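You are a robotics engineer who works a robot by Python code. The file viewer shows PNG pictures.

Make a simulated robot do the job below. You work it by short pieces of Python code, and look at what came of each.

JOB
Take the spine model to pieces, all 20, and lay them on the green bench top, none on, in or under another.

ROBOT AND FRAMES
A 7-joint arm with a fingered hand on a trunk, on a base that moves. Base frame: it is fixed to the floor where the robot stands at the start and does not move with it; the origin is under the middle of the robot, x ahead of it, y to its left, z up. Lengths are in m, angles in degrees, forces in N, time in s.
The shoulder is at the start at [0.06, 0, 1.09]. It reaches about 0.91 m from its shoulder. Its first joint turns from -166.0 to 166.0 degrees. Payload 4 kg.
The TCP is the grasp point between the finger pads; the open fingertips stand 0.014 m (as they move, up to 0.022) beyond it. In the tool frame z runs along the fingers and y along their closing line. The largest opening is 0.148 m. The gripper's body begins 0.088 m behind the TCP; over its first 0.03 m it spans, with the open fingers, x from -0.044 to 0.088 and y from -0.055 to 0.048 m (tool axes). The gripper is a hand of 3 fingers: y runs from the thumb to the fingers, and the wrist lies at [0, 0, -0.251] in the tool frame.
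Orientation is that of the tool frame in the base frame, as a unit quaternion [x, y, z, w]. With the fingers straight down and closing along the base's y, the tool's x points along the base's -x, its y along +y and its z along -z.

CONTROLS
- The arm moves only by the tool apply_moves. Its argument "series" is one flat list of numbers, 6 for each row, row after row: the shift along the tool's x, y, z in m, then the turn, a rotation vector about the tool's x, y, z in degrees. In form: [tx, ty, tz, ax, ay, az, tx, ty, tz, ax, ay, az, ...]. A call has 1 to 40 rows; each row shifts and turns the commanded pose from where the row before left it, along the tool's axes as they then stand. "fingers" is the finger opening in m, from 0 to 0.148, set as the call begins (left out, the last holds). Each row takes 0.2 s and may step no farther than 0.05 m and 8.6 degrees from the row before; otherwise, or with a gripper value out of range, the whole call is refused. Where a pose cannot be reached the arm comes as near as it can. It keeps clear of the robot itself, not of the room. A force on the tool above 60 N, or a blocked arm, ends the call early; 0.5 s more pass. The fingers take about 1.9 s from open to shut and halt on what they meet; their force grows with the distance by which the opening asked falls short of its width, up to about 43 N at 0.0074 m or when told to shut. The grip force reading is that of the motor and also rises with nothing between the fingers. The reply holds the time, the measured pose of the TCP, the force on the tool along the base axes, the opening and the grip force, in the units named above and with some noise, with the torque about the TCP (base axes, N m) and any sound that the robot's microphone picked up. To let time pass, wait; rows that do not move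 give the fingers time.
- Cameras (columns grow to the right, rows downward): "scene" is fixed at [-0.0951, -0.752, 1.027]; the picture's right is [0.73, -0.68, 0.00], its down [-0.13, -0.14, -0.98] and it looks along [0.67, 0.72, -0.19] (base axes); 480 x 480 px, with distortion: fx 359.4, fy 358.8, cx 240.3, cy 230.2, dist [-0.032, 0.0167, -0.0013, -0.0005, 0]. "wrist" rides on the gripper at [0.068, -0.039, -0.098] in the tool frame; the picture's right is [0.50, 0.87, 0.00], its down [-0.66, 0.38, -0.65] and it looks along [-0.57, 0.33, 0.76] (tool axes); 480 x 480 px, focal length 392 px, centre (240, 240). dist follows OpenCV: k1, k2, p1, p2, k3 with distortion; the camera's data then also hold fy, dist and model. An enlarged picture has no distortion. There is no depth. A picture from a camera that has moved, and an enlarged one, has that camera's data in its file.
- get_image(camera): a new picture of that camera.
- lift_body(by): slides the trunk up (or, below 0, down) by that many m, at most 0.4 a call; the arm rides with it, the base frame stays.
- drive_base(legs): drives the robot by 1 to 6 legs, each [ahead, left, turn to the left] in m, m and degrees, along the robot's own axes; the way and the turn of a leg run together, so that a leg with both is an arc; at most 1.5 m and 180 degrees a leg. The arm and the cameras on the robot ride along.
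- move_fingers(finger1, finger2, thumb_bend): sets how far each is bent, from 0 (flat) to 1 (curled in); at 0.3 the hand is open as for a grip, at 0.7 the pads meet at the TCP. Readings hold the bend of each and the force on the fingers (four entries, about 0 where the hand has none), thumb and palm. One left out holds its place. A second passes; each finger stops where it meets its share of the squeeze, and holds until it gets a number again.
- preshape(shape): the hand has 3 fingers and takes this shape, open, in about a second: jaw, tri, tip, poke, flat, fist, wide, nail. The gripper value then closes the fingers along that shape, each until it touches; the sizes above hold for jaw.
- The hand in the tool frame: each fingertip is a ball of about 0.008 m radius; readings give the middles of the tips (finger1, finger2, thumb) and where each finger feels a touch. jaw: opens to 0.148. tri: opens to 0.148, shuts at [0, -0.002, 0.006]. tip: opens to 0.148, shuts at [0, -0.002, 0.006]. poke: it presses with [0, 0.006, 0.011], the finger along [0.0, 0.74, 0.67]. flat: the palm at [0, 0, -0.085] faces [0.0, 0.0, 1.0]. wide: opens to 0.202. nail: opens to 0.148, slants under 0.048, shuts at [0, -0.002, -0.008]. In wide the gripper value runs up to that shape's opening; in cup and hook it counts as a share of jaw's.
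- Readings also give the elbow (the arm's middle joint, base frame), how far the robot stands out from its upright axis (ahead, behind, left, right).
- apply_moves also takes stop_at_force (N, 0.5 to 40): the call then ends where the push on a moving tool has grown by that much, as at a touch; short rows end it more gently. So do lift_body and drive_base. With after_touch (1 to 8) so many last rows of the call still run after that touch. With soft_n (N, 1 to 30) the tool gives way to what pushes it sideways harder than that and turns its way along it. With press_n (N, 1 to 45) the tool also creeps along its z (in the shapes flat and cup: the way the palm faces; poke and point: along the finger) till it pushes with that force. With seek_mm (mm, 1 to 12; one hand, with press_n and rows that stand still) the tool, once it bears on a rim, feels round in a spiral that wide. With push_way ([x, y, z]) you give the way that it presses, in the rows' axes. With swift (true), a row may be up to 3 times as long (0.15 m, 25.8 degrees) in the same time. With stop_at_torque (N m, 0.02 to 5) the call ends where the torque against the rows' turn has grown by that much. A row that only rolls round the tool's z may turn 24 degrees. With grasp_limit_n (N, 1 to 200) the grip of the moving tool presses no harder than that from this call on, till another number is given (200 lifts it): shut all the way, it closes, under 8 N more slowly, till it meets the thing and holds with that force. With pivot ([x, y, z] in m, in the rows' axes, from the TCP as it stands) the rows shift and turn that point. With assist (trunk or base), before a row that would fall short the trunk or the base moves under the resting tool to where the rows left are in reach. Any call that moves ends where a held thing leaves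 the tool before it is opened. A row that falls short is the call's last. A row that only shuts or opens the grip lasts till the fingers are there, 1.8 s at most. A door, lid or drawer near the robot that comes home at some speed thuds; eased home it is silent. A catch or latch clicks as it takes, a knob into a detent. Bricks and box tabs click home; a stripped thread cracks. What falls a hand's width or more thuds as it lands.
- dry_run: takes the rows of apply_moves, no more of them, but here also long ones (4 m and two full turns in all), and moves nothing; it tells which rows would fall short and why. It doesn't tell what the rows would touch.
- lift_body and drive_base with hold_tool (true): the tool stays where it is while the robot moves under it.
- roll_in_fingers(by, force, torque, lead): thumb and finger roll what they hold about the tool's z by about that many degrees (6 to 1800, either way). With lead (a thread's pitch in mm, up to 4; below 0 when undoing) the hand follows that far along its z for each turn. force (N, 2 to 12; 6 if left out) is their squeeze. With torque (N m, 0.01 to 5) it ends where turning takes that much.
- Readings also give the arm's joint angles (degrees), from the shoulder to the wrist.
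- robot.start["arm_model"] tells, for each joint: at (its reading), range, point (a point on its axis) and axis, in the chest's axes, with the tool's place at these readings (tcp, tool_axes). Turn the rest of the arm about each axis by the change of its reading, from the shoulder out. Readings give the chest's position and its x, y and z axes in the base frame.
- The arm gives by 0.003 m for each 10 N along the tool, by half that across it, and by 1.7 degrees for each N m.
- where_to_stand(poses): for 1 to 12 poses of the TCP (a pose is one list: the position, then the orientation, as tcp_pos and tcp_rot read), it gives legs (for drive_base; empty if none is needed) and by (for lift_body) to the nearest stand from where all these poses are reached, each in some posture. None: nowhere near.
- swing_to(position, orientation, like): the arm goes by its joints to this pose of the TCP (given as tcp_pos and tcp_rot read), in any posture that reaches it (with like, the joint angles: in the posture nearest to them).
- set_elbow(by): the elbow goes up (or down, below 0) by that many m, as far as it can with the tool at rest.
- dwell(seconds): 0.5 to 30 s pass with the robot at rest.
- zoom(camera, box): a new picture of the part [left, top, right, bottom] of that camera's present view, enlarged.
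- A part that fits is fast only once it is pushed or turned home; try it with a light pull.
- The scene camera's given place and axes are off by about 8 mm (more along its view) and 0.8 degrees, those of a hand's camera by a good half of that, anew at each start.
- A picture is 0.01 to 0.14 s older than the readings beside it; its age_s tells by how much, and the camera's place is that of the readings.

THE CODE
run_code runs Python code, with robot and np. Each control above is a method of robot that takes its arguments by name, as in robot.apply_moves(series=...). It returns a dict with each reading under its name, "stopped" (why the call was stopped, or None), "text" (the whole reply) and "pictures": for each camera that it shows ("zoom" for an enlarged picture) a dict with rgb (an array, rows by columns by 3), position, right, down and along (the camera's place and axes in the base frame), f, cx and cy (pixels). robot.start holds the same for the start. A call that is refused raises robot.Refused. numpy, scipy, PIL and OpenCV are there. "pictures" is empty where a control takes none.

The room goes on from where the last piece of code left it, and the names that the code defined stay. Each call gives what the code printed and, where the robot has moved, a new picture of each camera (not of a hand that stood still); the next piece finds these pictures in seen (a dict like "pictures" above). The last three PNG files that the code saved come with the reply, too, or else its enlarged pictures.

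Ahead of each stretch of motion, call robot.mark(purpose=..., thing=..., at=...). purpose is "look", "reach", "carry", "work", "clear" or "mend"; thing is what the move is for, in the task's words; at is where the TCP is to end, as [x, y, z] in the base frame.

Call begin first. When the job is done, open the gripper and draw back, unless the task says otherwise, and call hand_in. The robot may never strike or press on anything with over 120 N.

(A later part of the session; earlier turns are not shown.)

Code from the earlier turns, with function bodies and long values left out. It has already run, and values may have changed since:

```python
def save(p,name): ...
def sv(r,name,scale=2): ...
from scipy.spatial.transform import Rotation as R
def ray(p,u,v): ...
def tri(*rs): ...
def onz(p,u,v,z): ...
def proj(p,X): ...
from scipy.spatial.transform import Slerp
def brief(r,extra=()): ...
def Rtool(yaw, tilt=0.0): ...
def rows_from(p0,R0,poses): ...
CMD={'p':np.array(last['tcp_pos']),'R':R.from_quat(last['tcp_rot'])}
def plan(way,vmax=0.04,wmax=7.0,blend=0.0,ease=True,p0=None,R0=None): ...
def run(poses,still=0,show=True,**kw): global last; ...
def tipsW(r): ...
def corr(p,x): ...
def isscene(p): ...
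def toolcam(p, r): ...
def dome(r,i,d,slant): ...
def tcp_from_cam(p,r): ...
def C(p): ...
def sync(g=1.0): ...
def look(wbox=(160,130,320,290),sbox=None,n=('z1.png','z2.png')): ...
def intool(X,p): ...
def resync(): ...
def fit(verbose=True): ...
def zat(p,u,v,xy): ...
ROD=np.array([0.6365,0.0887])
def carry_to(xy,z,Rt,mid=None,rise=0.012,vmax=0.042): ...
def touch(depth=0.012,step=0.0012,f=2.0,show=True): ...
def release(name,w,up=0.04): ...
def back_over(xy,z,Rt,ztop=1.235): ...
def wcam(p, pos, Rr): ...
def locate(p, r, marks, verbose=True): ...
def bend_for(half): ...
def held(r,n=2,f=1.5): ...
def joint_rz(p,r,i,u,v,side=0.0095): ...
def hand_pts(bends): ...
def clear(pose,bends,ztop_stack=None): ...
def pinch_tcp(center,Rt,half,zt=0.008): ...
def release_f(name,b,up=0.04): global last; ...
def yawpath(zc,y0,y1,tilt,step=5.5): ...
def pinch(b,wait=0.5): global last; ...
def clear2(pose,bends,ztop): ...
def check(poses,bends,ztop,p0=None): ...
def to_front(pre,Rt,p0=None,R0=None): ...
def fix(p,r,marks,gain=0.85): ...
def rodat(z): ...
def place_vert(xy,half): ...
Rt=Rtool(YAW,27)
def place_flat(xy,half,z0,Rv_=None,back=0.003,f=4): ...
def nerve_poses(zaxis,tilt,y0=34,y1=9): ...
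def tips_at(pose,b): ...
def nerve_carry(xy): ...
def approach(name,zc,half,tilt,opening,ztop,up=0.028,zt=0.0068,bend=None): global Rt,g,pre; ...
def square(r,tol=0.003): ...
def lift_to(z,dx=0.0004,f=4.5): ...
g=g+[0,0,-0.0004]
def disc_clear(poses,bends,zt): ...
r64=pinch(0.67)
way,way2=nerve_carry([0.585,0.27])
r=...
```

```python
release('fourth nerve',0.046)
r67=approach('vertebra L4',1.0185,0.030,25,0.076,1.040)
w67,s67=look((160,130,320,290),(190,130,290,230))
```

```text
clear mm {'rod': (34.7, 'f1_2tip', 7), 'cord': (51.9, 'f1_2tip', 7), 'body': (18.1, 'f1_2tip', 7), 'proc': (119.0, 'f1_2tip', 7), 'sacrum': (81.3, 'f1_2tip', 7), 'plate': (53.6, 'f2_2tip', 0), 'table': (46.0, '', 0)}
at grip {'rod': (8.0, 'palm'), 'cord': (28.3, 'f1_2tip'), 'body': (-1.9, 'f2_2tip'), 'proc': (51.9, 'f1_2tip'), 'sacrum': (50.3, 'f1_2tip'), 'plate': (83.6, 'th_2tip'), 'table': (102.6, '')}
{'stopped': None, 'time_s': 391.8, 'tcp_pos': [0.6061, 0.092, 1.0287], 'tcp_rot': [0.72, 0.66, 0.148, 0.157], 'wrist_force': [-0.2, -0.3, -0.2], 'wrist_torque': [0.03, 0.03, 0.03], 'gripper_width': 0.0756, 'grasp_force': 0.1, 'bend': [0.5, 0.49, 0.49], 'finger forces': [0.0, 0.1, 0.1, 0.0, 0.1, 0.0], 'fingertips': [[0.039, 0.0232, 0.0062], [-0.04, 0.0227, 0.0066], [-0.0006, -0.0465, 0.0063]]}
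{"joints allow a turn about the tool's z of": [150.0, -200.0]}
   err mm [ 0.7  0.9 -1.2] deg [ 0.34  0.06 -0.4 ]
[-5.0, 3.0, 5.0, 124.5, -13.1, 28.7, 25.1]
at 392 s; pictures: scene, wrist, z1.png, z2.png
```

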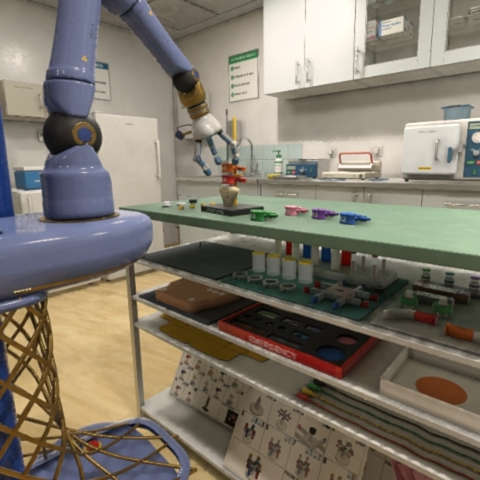

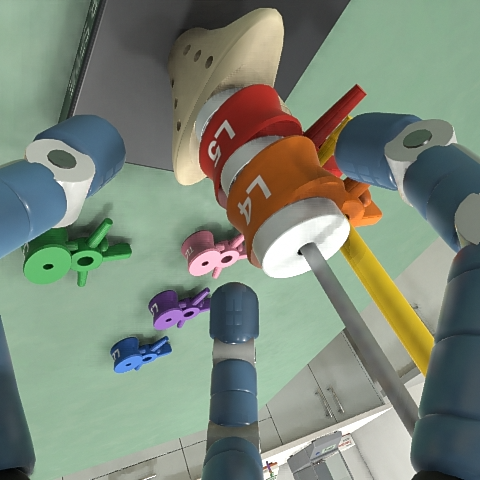

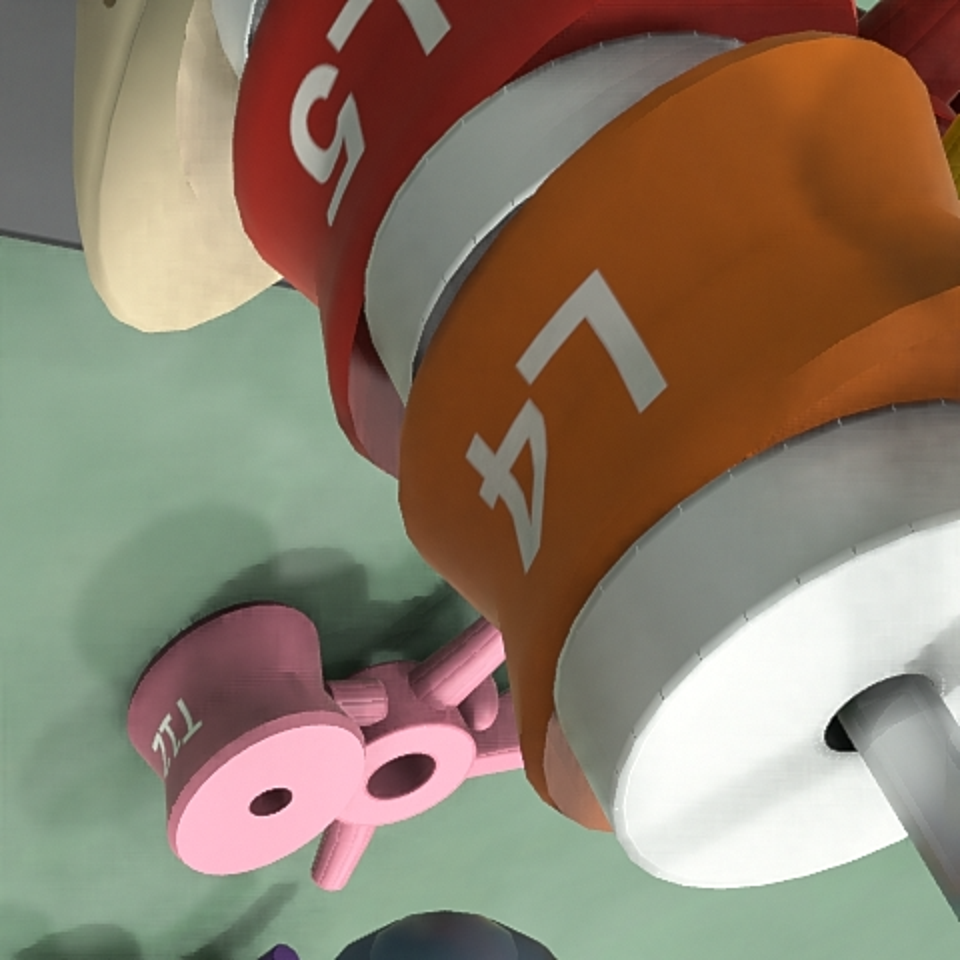

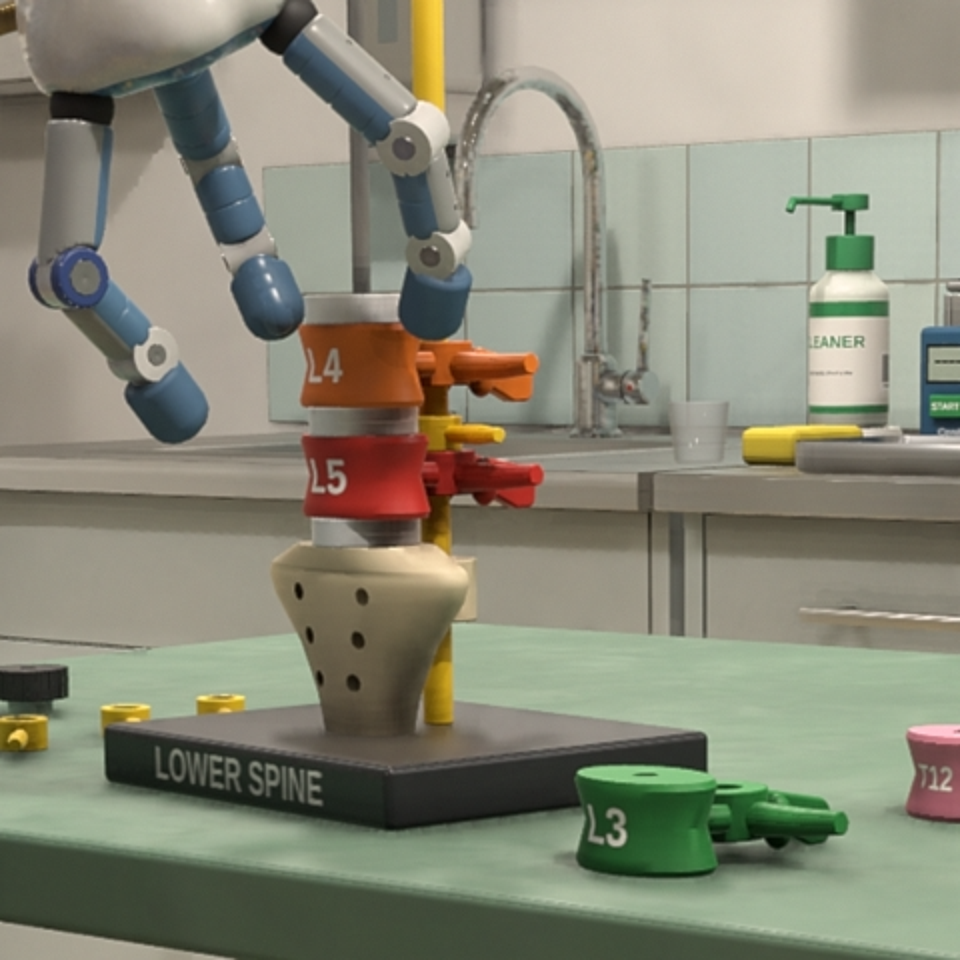

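```python
fix(w67,r67,[(rodat(1.0395),890,698)])
last=robot.move_fingers(thumb_bend=0.3)
r68=run(plan([(g,Rt)],vmax=0.005,ease=False),still=1,stop_at_force=2.5)
print(tipsW(r68))
w68,s68=look((160,130,320,290),(190,130,290,230))
```

```text
tcp [0.6068 0.0903 1.0306] shift [ 0.373  -0.7836  1.4937] res [0.2 0.5]
e [ 1.4489  0.1063 -0.3094]
{'stopped': None, 'time_s': 394.3, 'tcp_pos': [0.6185, 0.0893, 1.0146], 'tcp_rot': [0.72, 0.66, 0.147, 0.158], 'wrist_force': [0.1, 0.5, -0.9], 'wrist_torque': [0.0, 0.03, 0.0], 'gripper_width': 0.1014, 'grasp_force': 0.0, 'bend': [0.5, 0.49, 0.3], 'finger forces': [0.1, 0.0, 0.1, 0.0, 0.1, 0.0], 'fingertips': [[0.039, 0.0232, 0.0062], [-0.04, 0.0227, 0.0066], [-0.0002, -0.087, 0.0049]]}
{"joints allow a turn about the tool's z of": [150.0, -240.0]}
   err mm [ 0.5 -0.9 -2.7] deg [ 0.18  0.07 -0.44]
[[0.6454 0.1261 1.0189]
 [0.6383 0.0474 1.0181]
 [0.5419 0.0958 0.9735]]
at 394 s; pictures: scene, wrist, z1.png, z2.png
```

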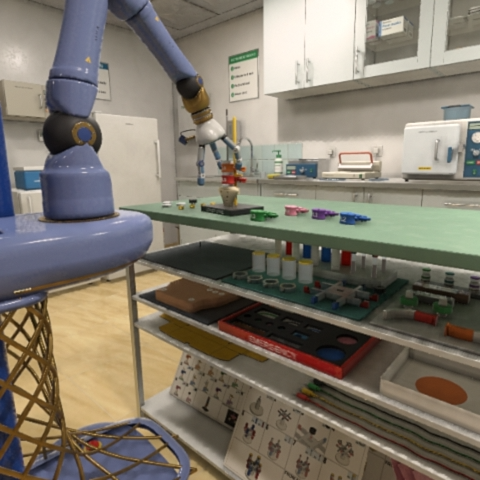

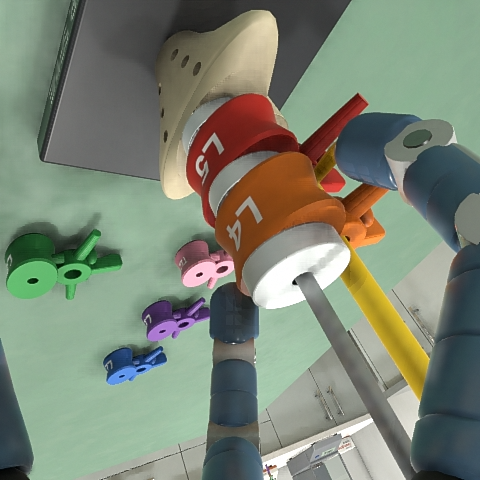

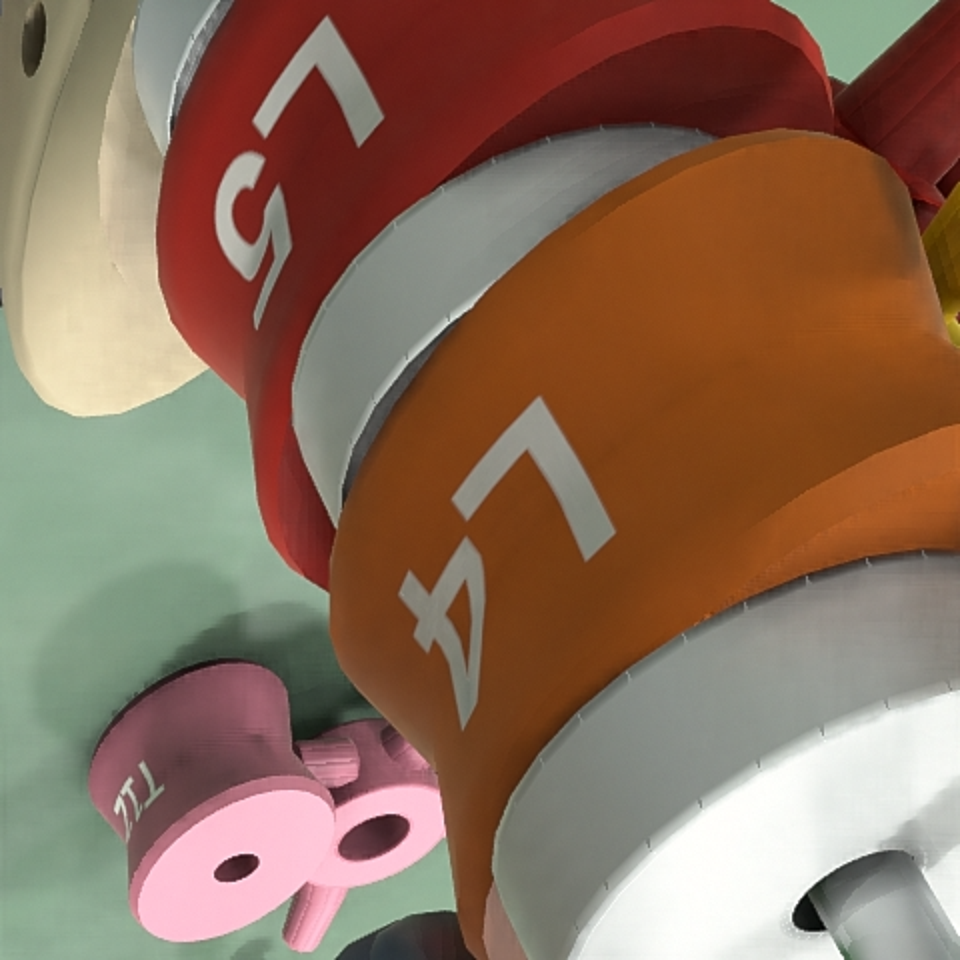

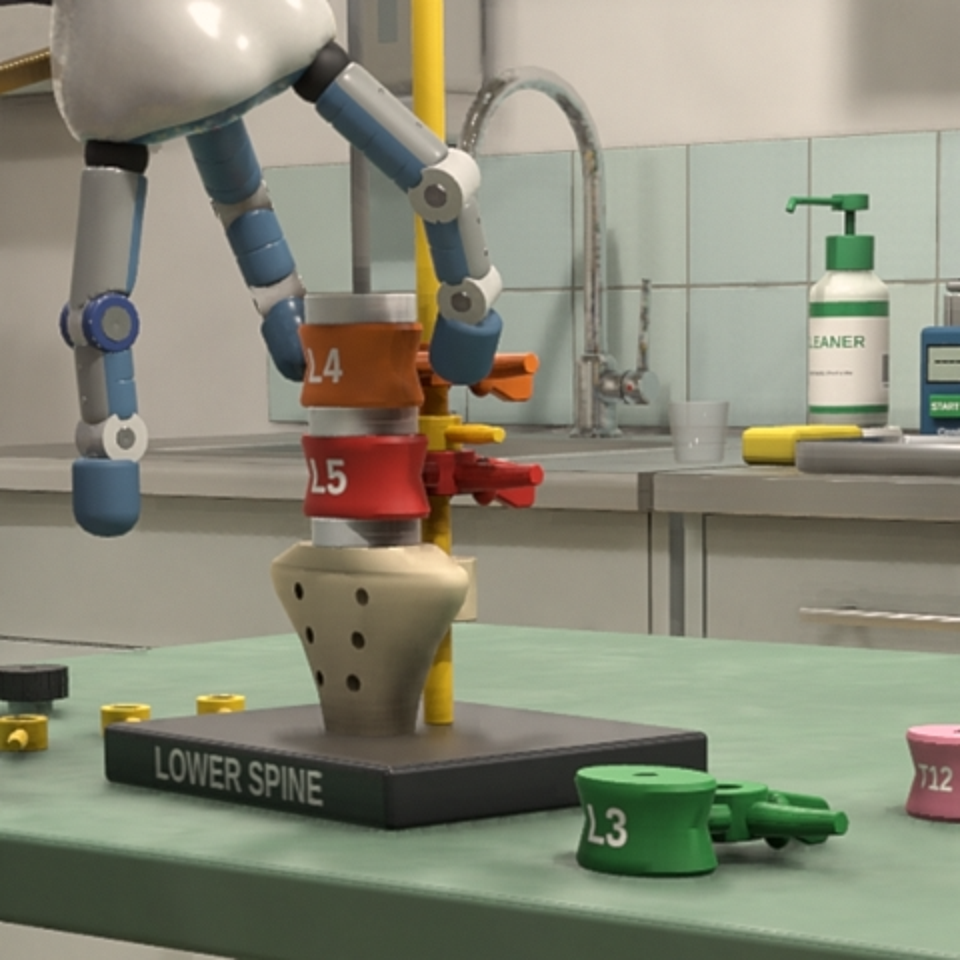

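```python
pos,Rr=locate(w68,r68,[(rodat(1.0395),865,875)])
print('g',g,'CMD',CMD['p'])
wf=seen['wrist']
for n,u,v in [('L3',33,281),('T12',199,274),('L1',162,330),('L2',122,376)]:
    print(n,onz(C(wf),u,v,0.9085))
for n,u,v in [('L3 sp',121,262),('L3 tl',97,232),('L3 tr',71,298),('L2 sp',165,356)]:
    print(n,onz(C(wf),u,v,0.896))
w68b=sv(robot.zoom(camera='wrist',box=[0,200,240,440]),'z1.png')
```

```text
tcp [0.6185 0.0888 1.0167] shift [ 0.802  -0.3822  1.9128] res [0.4 0.5]
g [0.618  0.0902 1.0173] CMD [0.618  0.0902 1.0173]
L3 [ 0.5808 -0.0871  0.9085]
T12 [ 0.7151 -0.0894  0.9085]
L1 [ 0.7103 -0.1862  0.9085]
L2 [ 0.692  -0.287   0.9085]
L3 sp [ 0.6455 -0.0842  0.896 ]
L3 tl [ 0.6196 -0.0483  0.896 ]
L3 tr [ 0.6142 -0.1314  0.896 ]
L2 sp [ 0.7481 -0.2806  0.896 ]
at 394 s; pictures: z1.png
```

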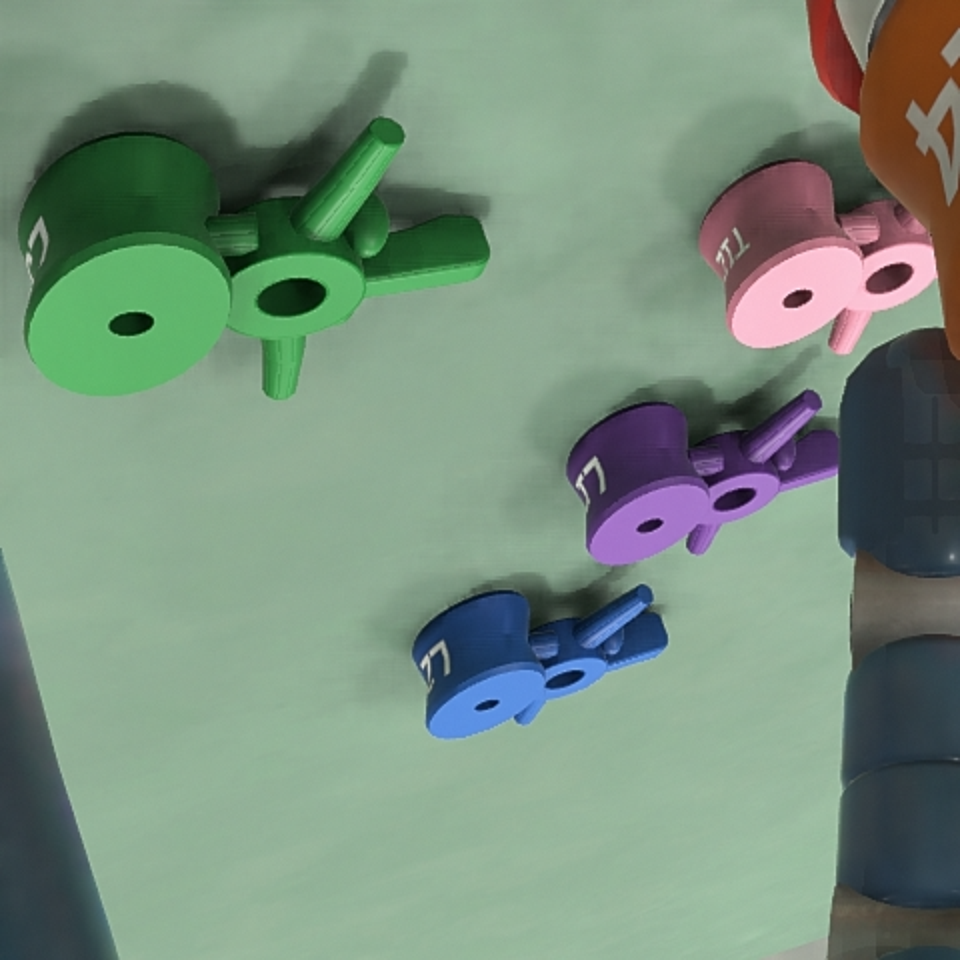

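```python
r69=pinch(0.59);print(square(r69));print(tipsW(r69))
```

```text
{'stopped': None, 'time_s': 395.4, 'tcp_pos': [0.6189, 0.0905, 1.0163], 'tcp_rot': [0.72, 0.66, 0.149, 0.157], 'wrist_force': [1.5, 0.7, 3.7], 'wrist_torque': [-0.02, -0.04, 0.01], 'gripper_width': 0.0934, 'grasp_force': 4.3, 'bend': [0.55, 0.55, 0.3], 'finger forces': [4.6, 4.1, 0.0, 0.0, 0.0, 0.0], 'fingertips': [[0.031, 0.017, 0.0078], [-0.0306, 0.0171, 0.0069], [-0.0002, -0.087, 0.0049]]}
{'mean force': [0.95, 0.24, 0.95], 'touch': [[0.0247, 0.0162, 0.0077], [-0.0257, 0.0175, 0.0068], None]}
touch offsets [[-0.8, -0.1], [0.4, -0.1]]
True
[[0.6402 0.1198 1.0166]
 [0.6346 0.0584 1.017 ]
 [0.5424 0.0971 0.9751]]
at 395 s; pictures: scene, wrist
```

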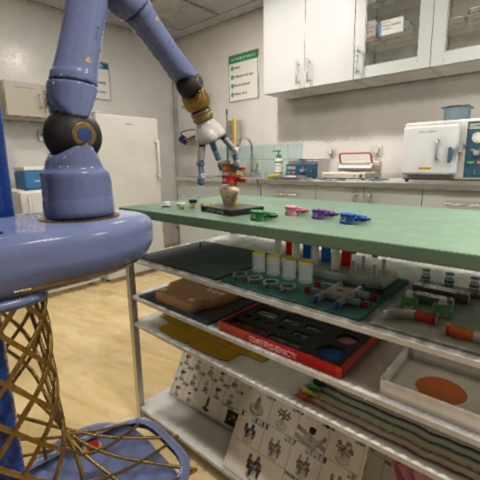

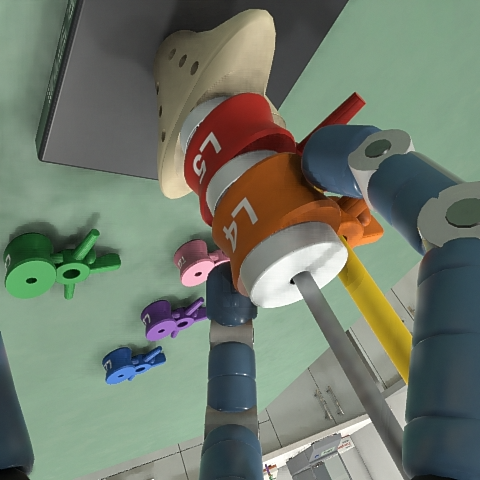

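```python
robot.mark(purpose='carry',thing='vertebra L4 with the fourth disc',at=[0.567,-0.194,0.895])
r70=lift_to(1.213,dx=0.0008)
w70,s70=look((160,150,340,330),(190,70,290,170))
```

```text
{'stopped': None, 'time_s': 403.6, 'tcp_pos': [0.6212, 0.0887, 1.213], 'tcp_rot': [0.719, 0.66, 0.148, 0.158], 'wrist_force': [0.6, 0.3, -1.1], 'wrist_torque': [0.02, 0.02, 0.0], 'gripper_width': 0.0913, 'grasp_force': 4.8, 'bend': [0.56, 0.56, 0.3], 'finger forces': [4.4, 4.4, 0.0, 0.0, 0.1, 0.0], 'fingertips': [[0.0307, 0.015, 0.0075], [-0.0307, 0.0149, 0.0075], [-0.0002, -0.087, 0.0049]]}
{'touch': [[0.0249, 0.0137, 0.0065], [-0.0237, 0.0158, 0.0076], None], "joints allow a turn about the tool's z of": [150.0, -180.0]}
   err mm [ 2.4 -1.5  0. ] deg [ 0.24 -0.03 -0.35]
at 404 s; pictures: scene, wrist, z1.png, z2.png
```

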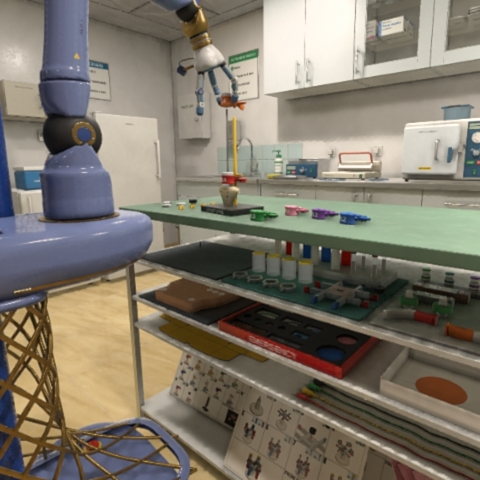

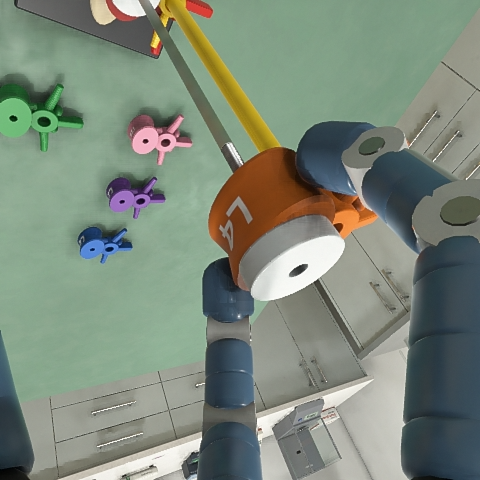

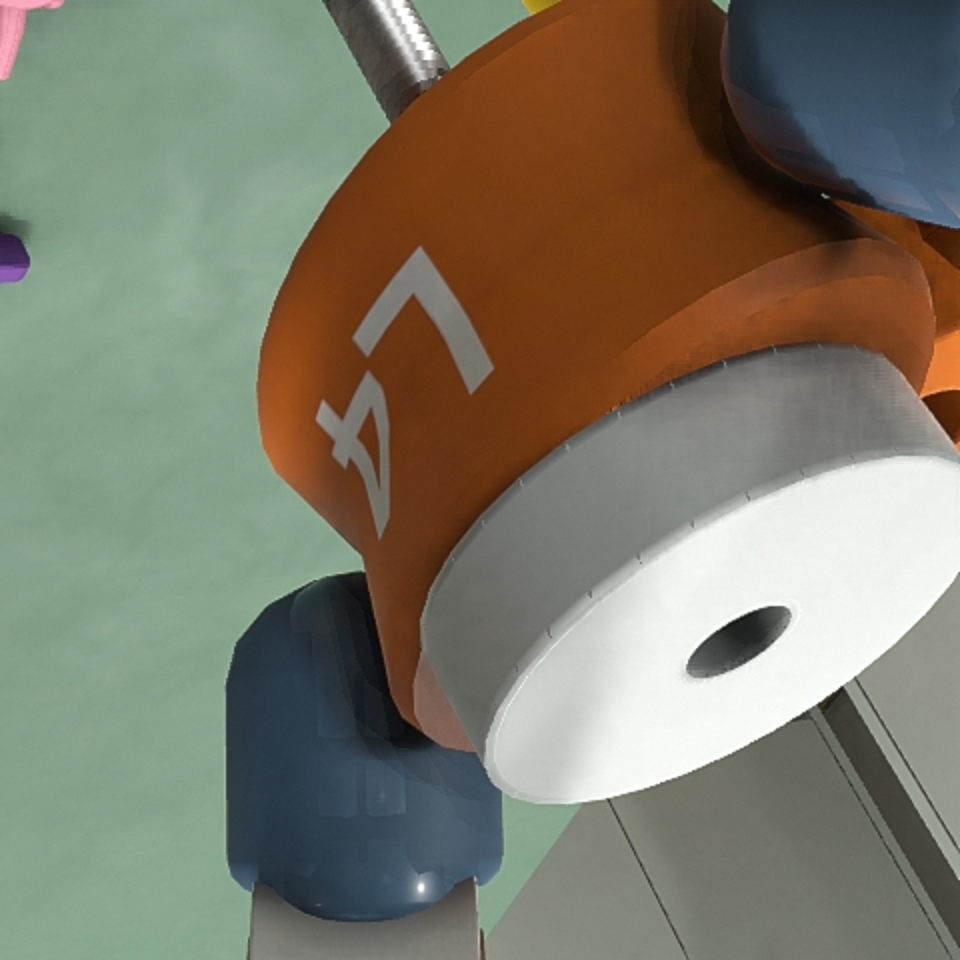

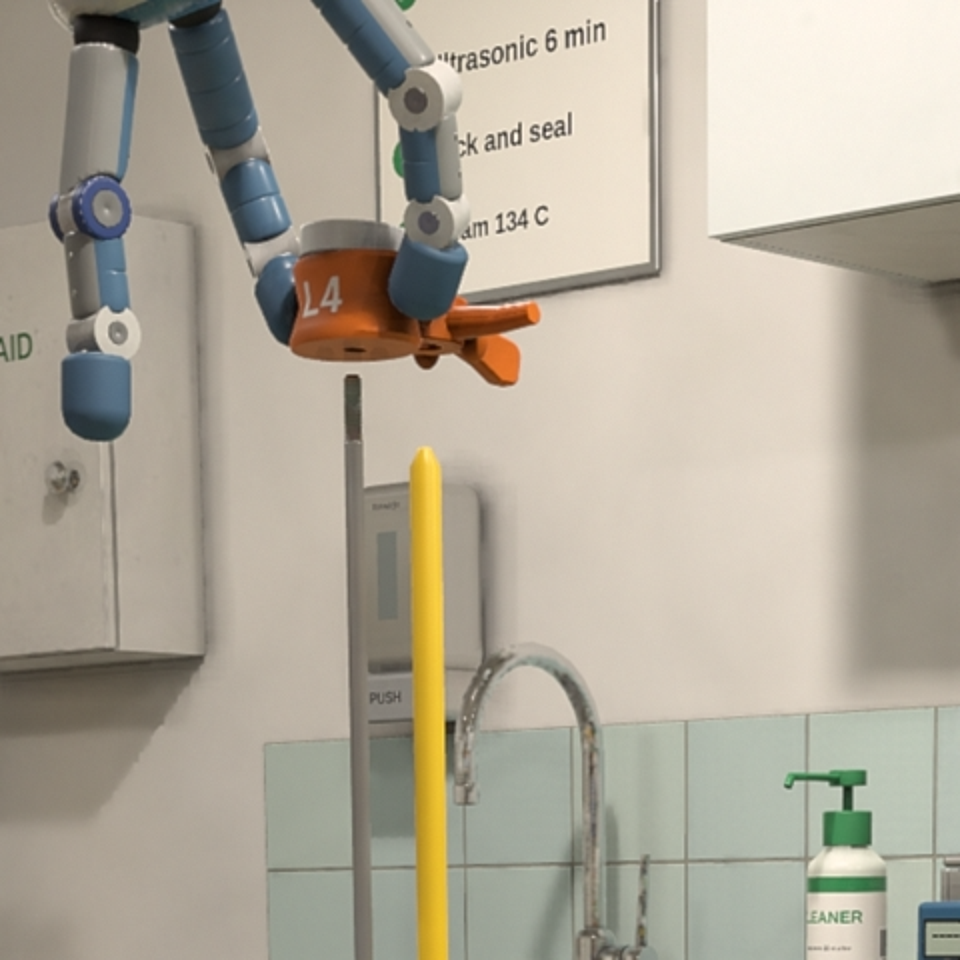

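```python
Rp=Rtool(-1,30)
def ride_carry(xy,zw,half,Rp,vmax=0.03):
    t0=pinch_tcp([*xy,zw],Rp,half,0.0075)
    p=CMD['p'].copy();side=np.sign(xy[1]-ROD[1]);sl=Slerp([0,1],R.concatenate([CMD['R'],Rp]))
    a=np.array([p[0]+0.25*(t0[0]-p[0]),ROD[1]+side*0.10,p[2]+0.012])
    b=np.array([t0[0],ROD[1]+side*max(0.165,0.9*abs(xy[1]-ROD[1])),1.10])
    w=plan([(p+[0,0,0.006],CMD['R']),(p+[0,side*0.012,0.012],sl(0.2)),(a,sl(0.8)),(b,Rp),(t0+[0,0,0.06],Rp),(t0,Rp)],blend=0.02,vmax=vmax)
    return w,t0
way,t0=ride_carry([0.585,-0.197],0.945,0.030,Rp)
print(len(way),t0,check(way,(0.56,0.56,0.3),1.005))
print(robot.dry_run(series=rows_from(CMD['p'],CMD['R'],way))['text'][:400])
r71=run(way)
w71,s71=look((160,150,340,330),(250,160,340,250))
```

```text
clear mm {'rod': (25.9, 'f1_2tip', 1), 'cord': (48.7, 'f1_2tip', 0), 'body': (184.8, 'th_2tip', 0), 'proc': (211.7, 'f1_2tip', 0), 'sacrum': (208.0, 'f1_1', 16), 'plate': (156.2, 'f1_1', 16), 'table': (6.8, '', 16)}
17 [ 0.5663 -0.1967  0.9428] {'rod': (25.9, 'f1_2tip', 1), 'cord': (48.7, 'f1_2tip', 0), 'body': (184.8, 'th_2tip', 0), 'proc': (211.7, 'f1_2tip', 0), 'sacrum': (208.0, 'f1_1', 16), 'plate': (156.2, 'f1_1', 16), 'table': (6.8, '', 16)}
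every row is in reach
fingertips at the last pose, as now bent (base frame): [[0.583, -0.167, 0.943], [0.583, -0.228, 0.942], [0.493, -0.196, 0.894]]
{'stopped': None, 'time_s': 407.5, 'tcp_pos': [0.5651, -0.1972, 0.9409], 'tcp_rot': [0.692, 0.675, 0.179, 0.184], 'wrist_force': [0.6, -0.4, -0.2], 'wrist_torque': [0.0, 0.0, -0.03], 'gripper_width': 0.0913, 'grasp_force': 4.3, 'bend': [0.56, 0.56, 0.3], 'finger forces': [4.2, 4.2, 0.1, 0.0, 0.0, 0.1], 'fingertips': [[0.0307, 0.015, 0.0075], [-0.0307, 0.0149, 0.0075], [-0.0002, -0.087, 0.0049]]}
{'touch': [[0.0251, 0.0144, 0.0064], [-0.0237, 0.0155, 0.0086], None], "joints allow a turn about the tool's z of": [280.0, -190.0]}
   err mm [-1.2 -0.5 -1.9] deg [-0.03  0.26 -0.44]
at 407 s; pictures: scene, wrist, z1.png, z2.png
```

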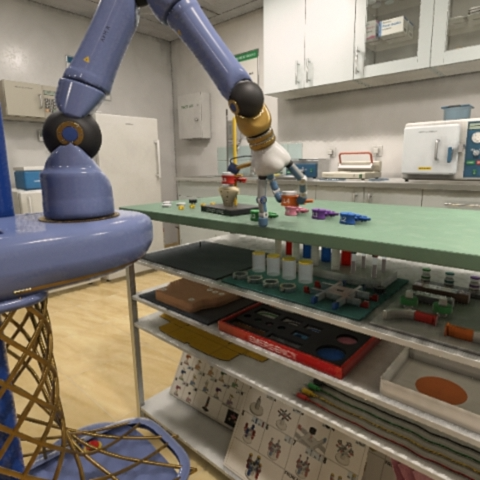

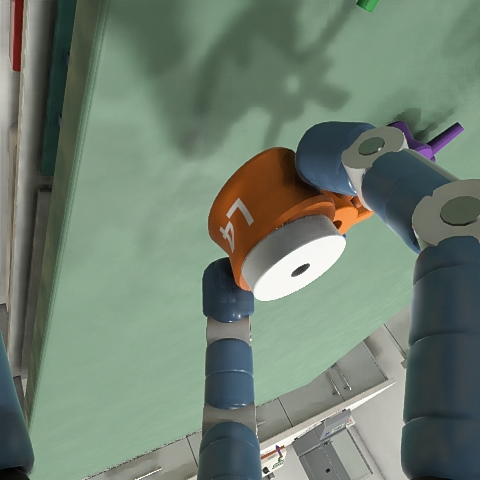

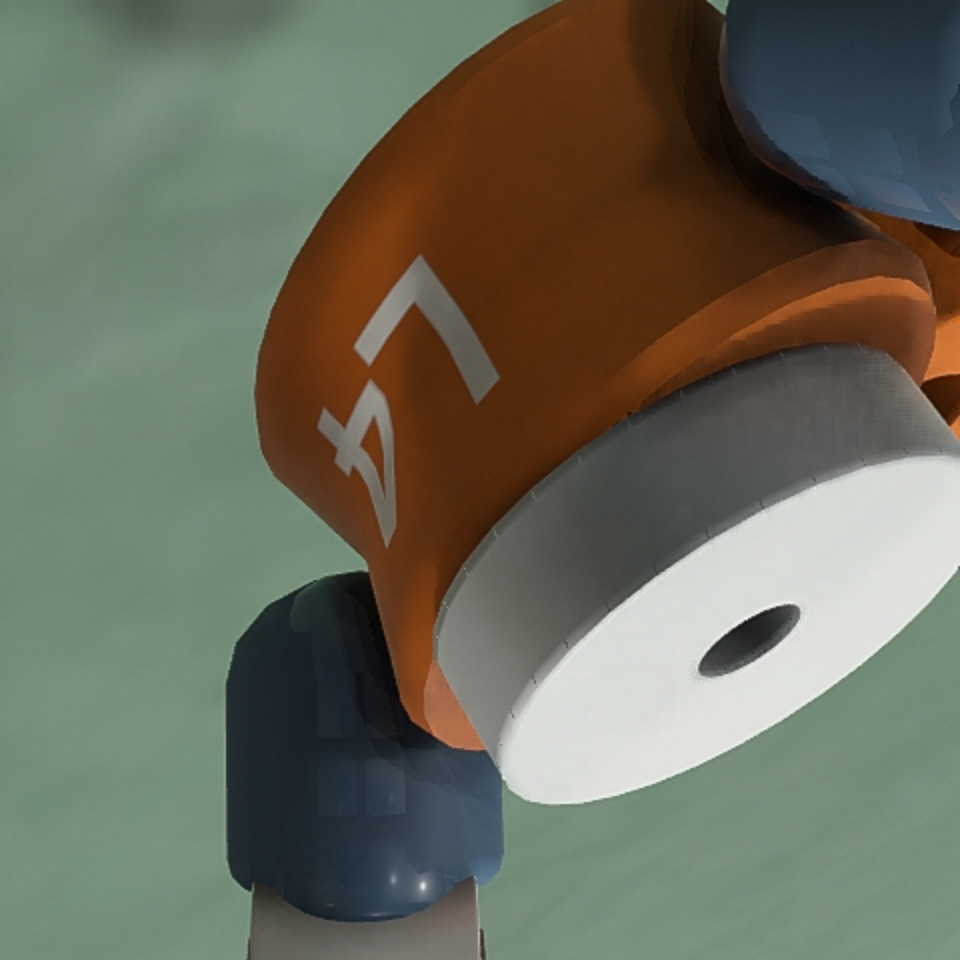

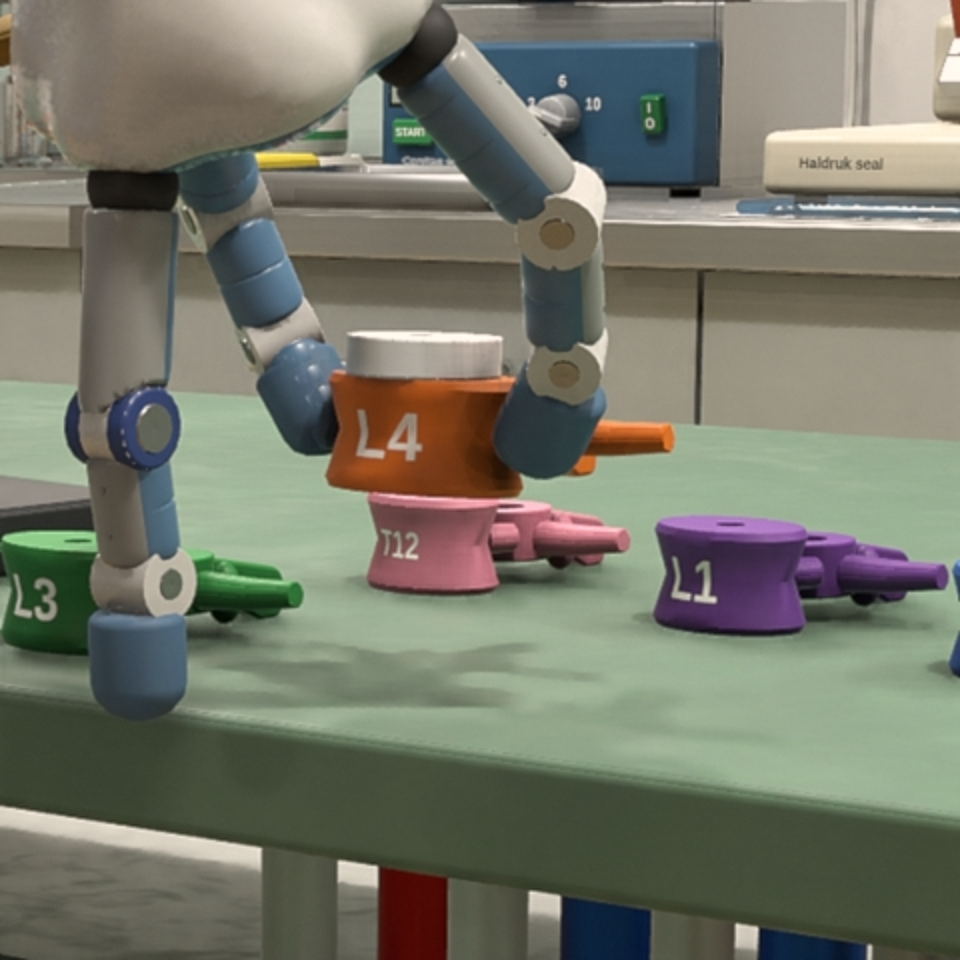

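```python
wf=seen['wrist']
E=[onz(C(wf),u,v,0.881) for u,v in [(105,10),(80,150),(55,290),(35,400)]];print(np.round(E,4))
ex=np.interp(-0.197,[e[1] for e in E][::-1],[e[0] for e in E][::-1]);print('edge',ex,'thumb',tipsW(r71)[2])
assert ex-tipsW(r71)[2][0]>0.02
t1=pinch_tcp([0.585,-0.197,0.902],Rp,0.030,0.0075)
way=plan([(t1,Rp)],vmax=0.004,ease=False)+[(t1-[0,0,d],Rp) for d in np.arange(1,13)*0.0012]
r72=run(way,stop_at_force=2.5)
print(tipsW(r72))
w72,s72=look((160,150,340,330),(250,160,340,250))
```

```text
[[ 0.5309 -0.1682  0.881 ]
 [ 0.5356 -0.2223  0.881 ]
 [ 0.5442 -0.3202  0.881 ]
 [ 0.5579 -0.4788  0.881 ]]
edge 0.5334109503632497 thumb [ 0.492  -0.1956  0.8935]
{'stopped': "stopped in row 18: the force on the tool changed by as much as was asked; the commanded pose now lies on the row's line, as far along as the tool got", 'time_s': 411.5, 'tcp_pos': [0.5664, -0.1982, 0.8923], 'tcp_rot': [0.692, 0.675, 0.179, 0.184], 'wrist_force': [-0.9, 0.5, 0.8], 'wrist_torque': [-0.04, -0.02, -0.02], 'gripper_width': 0.0912, 'grasp_force': 4.6, 'bend': [0.56, 0.56, 0.3], 'finger forces': [4.6, 4.7, 0.0, 0.0, 0.0, 0.0], 'fingertips': [[0.0306, 0.0158, 0.0068], [-0.0307, 0.0149, 0.0075], [-0.0002, -0.087, 0.0049]]}
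{'touch': [[0.0249, 0.0136, 0.007], [-0.0236, 0.016, 0.0078], None], "joints allow a turn about the tool's z of": [290.0, -200.0], 'stopped in row 18': "the force on the tool changed by as much as was asked; the commanded pose now lies on the row's line, as far along as the tool got"}
   err mm [ 0.1 -1.5  6.9] deg [-0.03  0.26 -0.44]
[[ 0.5843 -0.168   0.8942]
 [ 0.5823 -0.2293  0.8932]
 [ 0.4933 -0.1966  0.8449]]
at 411 s; pictures: scene, wrist, z1.png, z2.png
```

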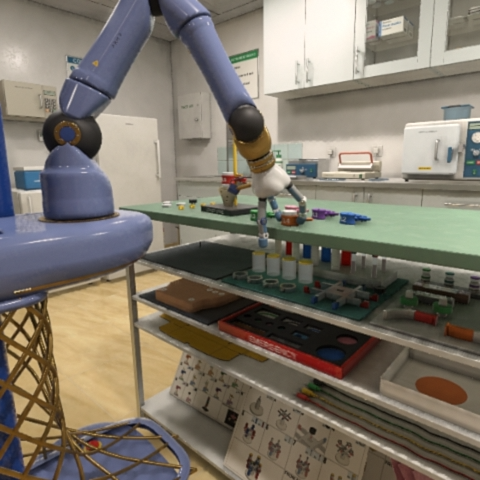

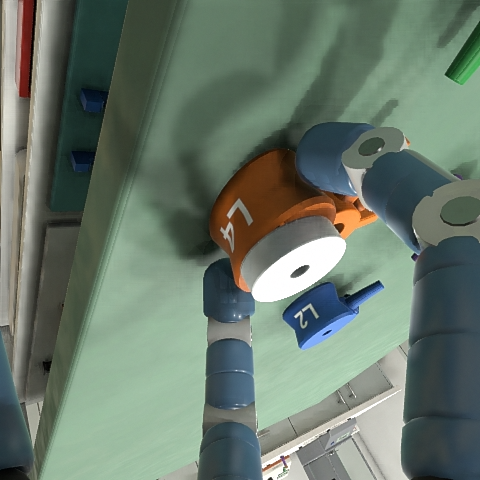

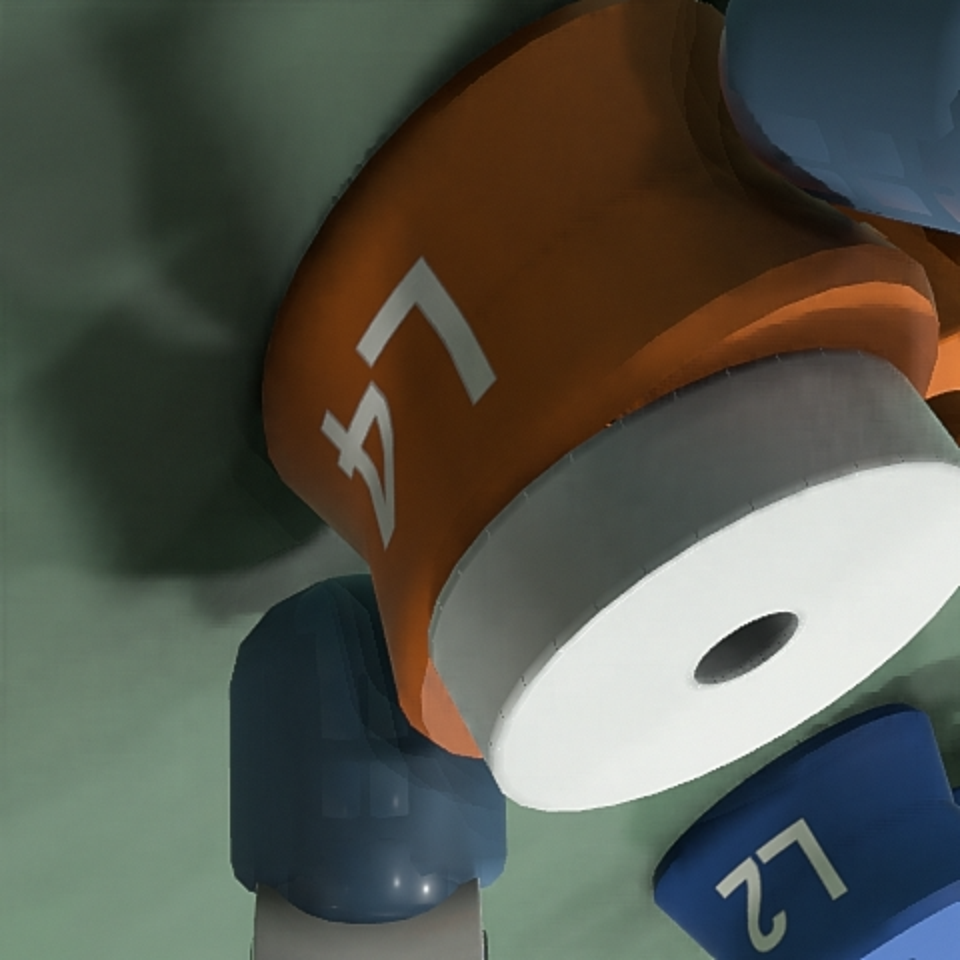

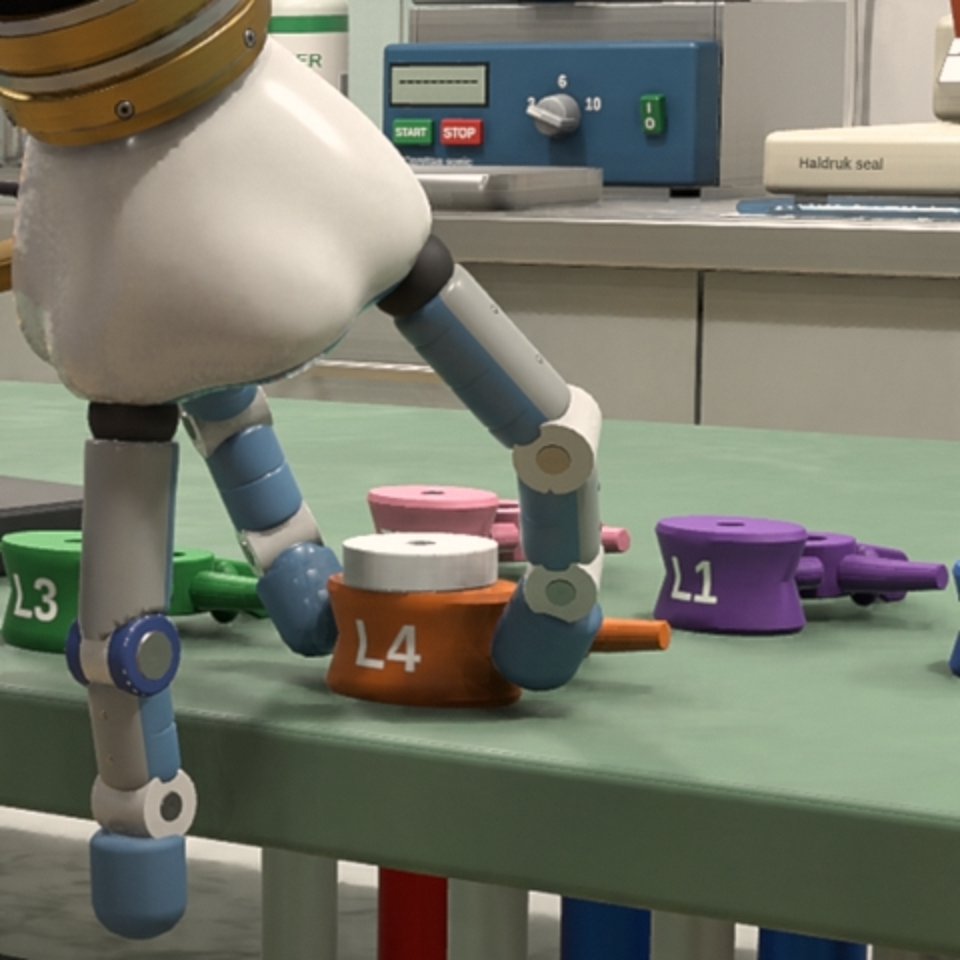

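```python
def hole_top(p,u,v,z): return onz(C(p),u/2,v/2,z)
print('disc from wrist',hole_top(w72,746,648,0.916+0.0027),'tips mid',tipsW(r72)[:2].mean(0))
D=np.array([0.5835,-0.198])
Rd=Rtool(-1,2)
p=CMD['p'].copy();Rn=CMD['R']
robot.mark(purpose='clear',thing='vertebra L4',at=[float(v) for v in p+[0.008,0,0.04]])
last=robot.move_fingers(finger1=0.5,finger2=0.5)
sl=Slerp([0,1],R.concatenate([Rn,Rd]))
way=plan([(p+[0,0,0.014],Rn),(p+[0.004,0,0.034],sl(0.35)),(np.r_[D[0]-0.006,D[1],0.942],sl(0.7))],vmax=0.014,wmax=6,blend=0.005)
r=run(way,show=False)
robot.mark(purpose='reach',thing='fourth disc',at=[float(D[0]),float(D[1]),0.922])
r73=run(plan([(np.r_[D,0.942],Rd),(np.r_[D,0.938],Rd)],vmax=0.003,wmax=2.0,ease=False),still=2,fingers=0.040)
print(tipsW(r73))
w73,s73=look((140,110,320,290),(250,160,340,250))
```

```text
disc from wrist [ 0.5843 -0.1981  0.9187] tips mid [ 0.5833 -0.1987  0.8937]
{'stopped': None, 'time_s': 415.9, 'tcp_pos': [0.5821, -0.197, 0.9413], 'tcp_rot': [0.711, 0.703, 0.014, 0.013], 'wrist_force': [-0.5, -0.3, -0.5], 'wrist_torque': [0.0, 0.02, -0.03], 'gripper_width': 0.0397, 'grasp_force': 0.0, 'bend': [0.63, 0.63, 0.59], 'finger forces': [0.0, 0.0, 0.1, 0.1, 0.0, 0.0], 'fingertips': [[0.0193, 0.0102, 0.004], [-0.0206, 0.0104, 0.0047], [0.0002, -0.0268, 0.0047]]}
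{'mean force': [-0.06, -0.04, -0.07], "joints allow a turn about the tool's z of": [250.0, -190.0]}
   err mm [-1.4  1.   3.3] deg [ 0.09 -0.19  0.35]
[[ 0.5927 -0.1778  0.9377]
 [ 0.5924 -0.2177  0.937 ]
 [ 0.5555 -0.1965  0.9356]]
at 416 s; pictures: scene, wrist, z1.png, z2.png
```

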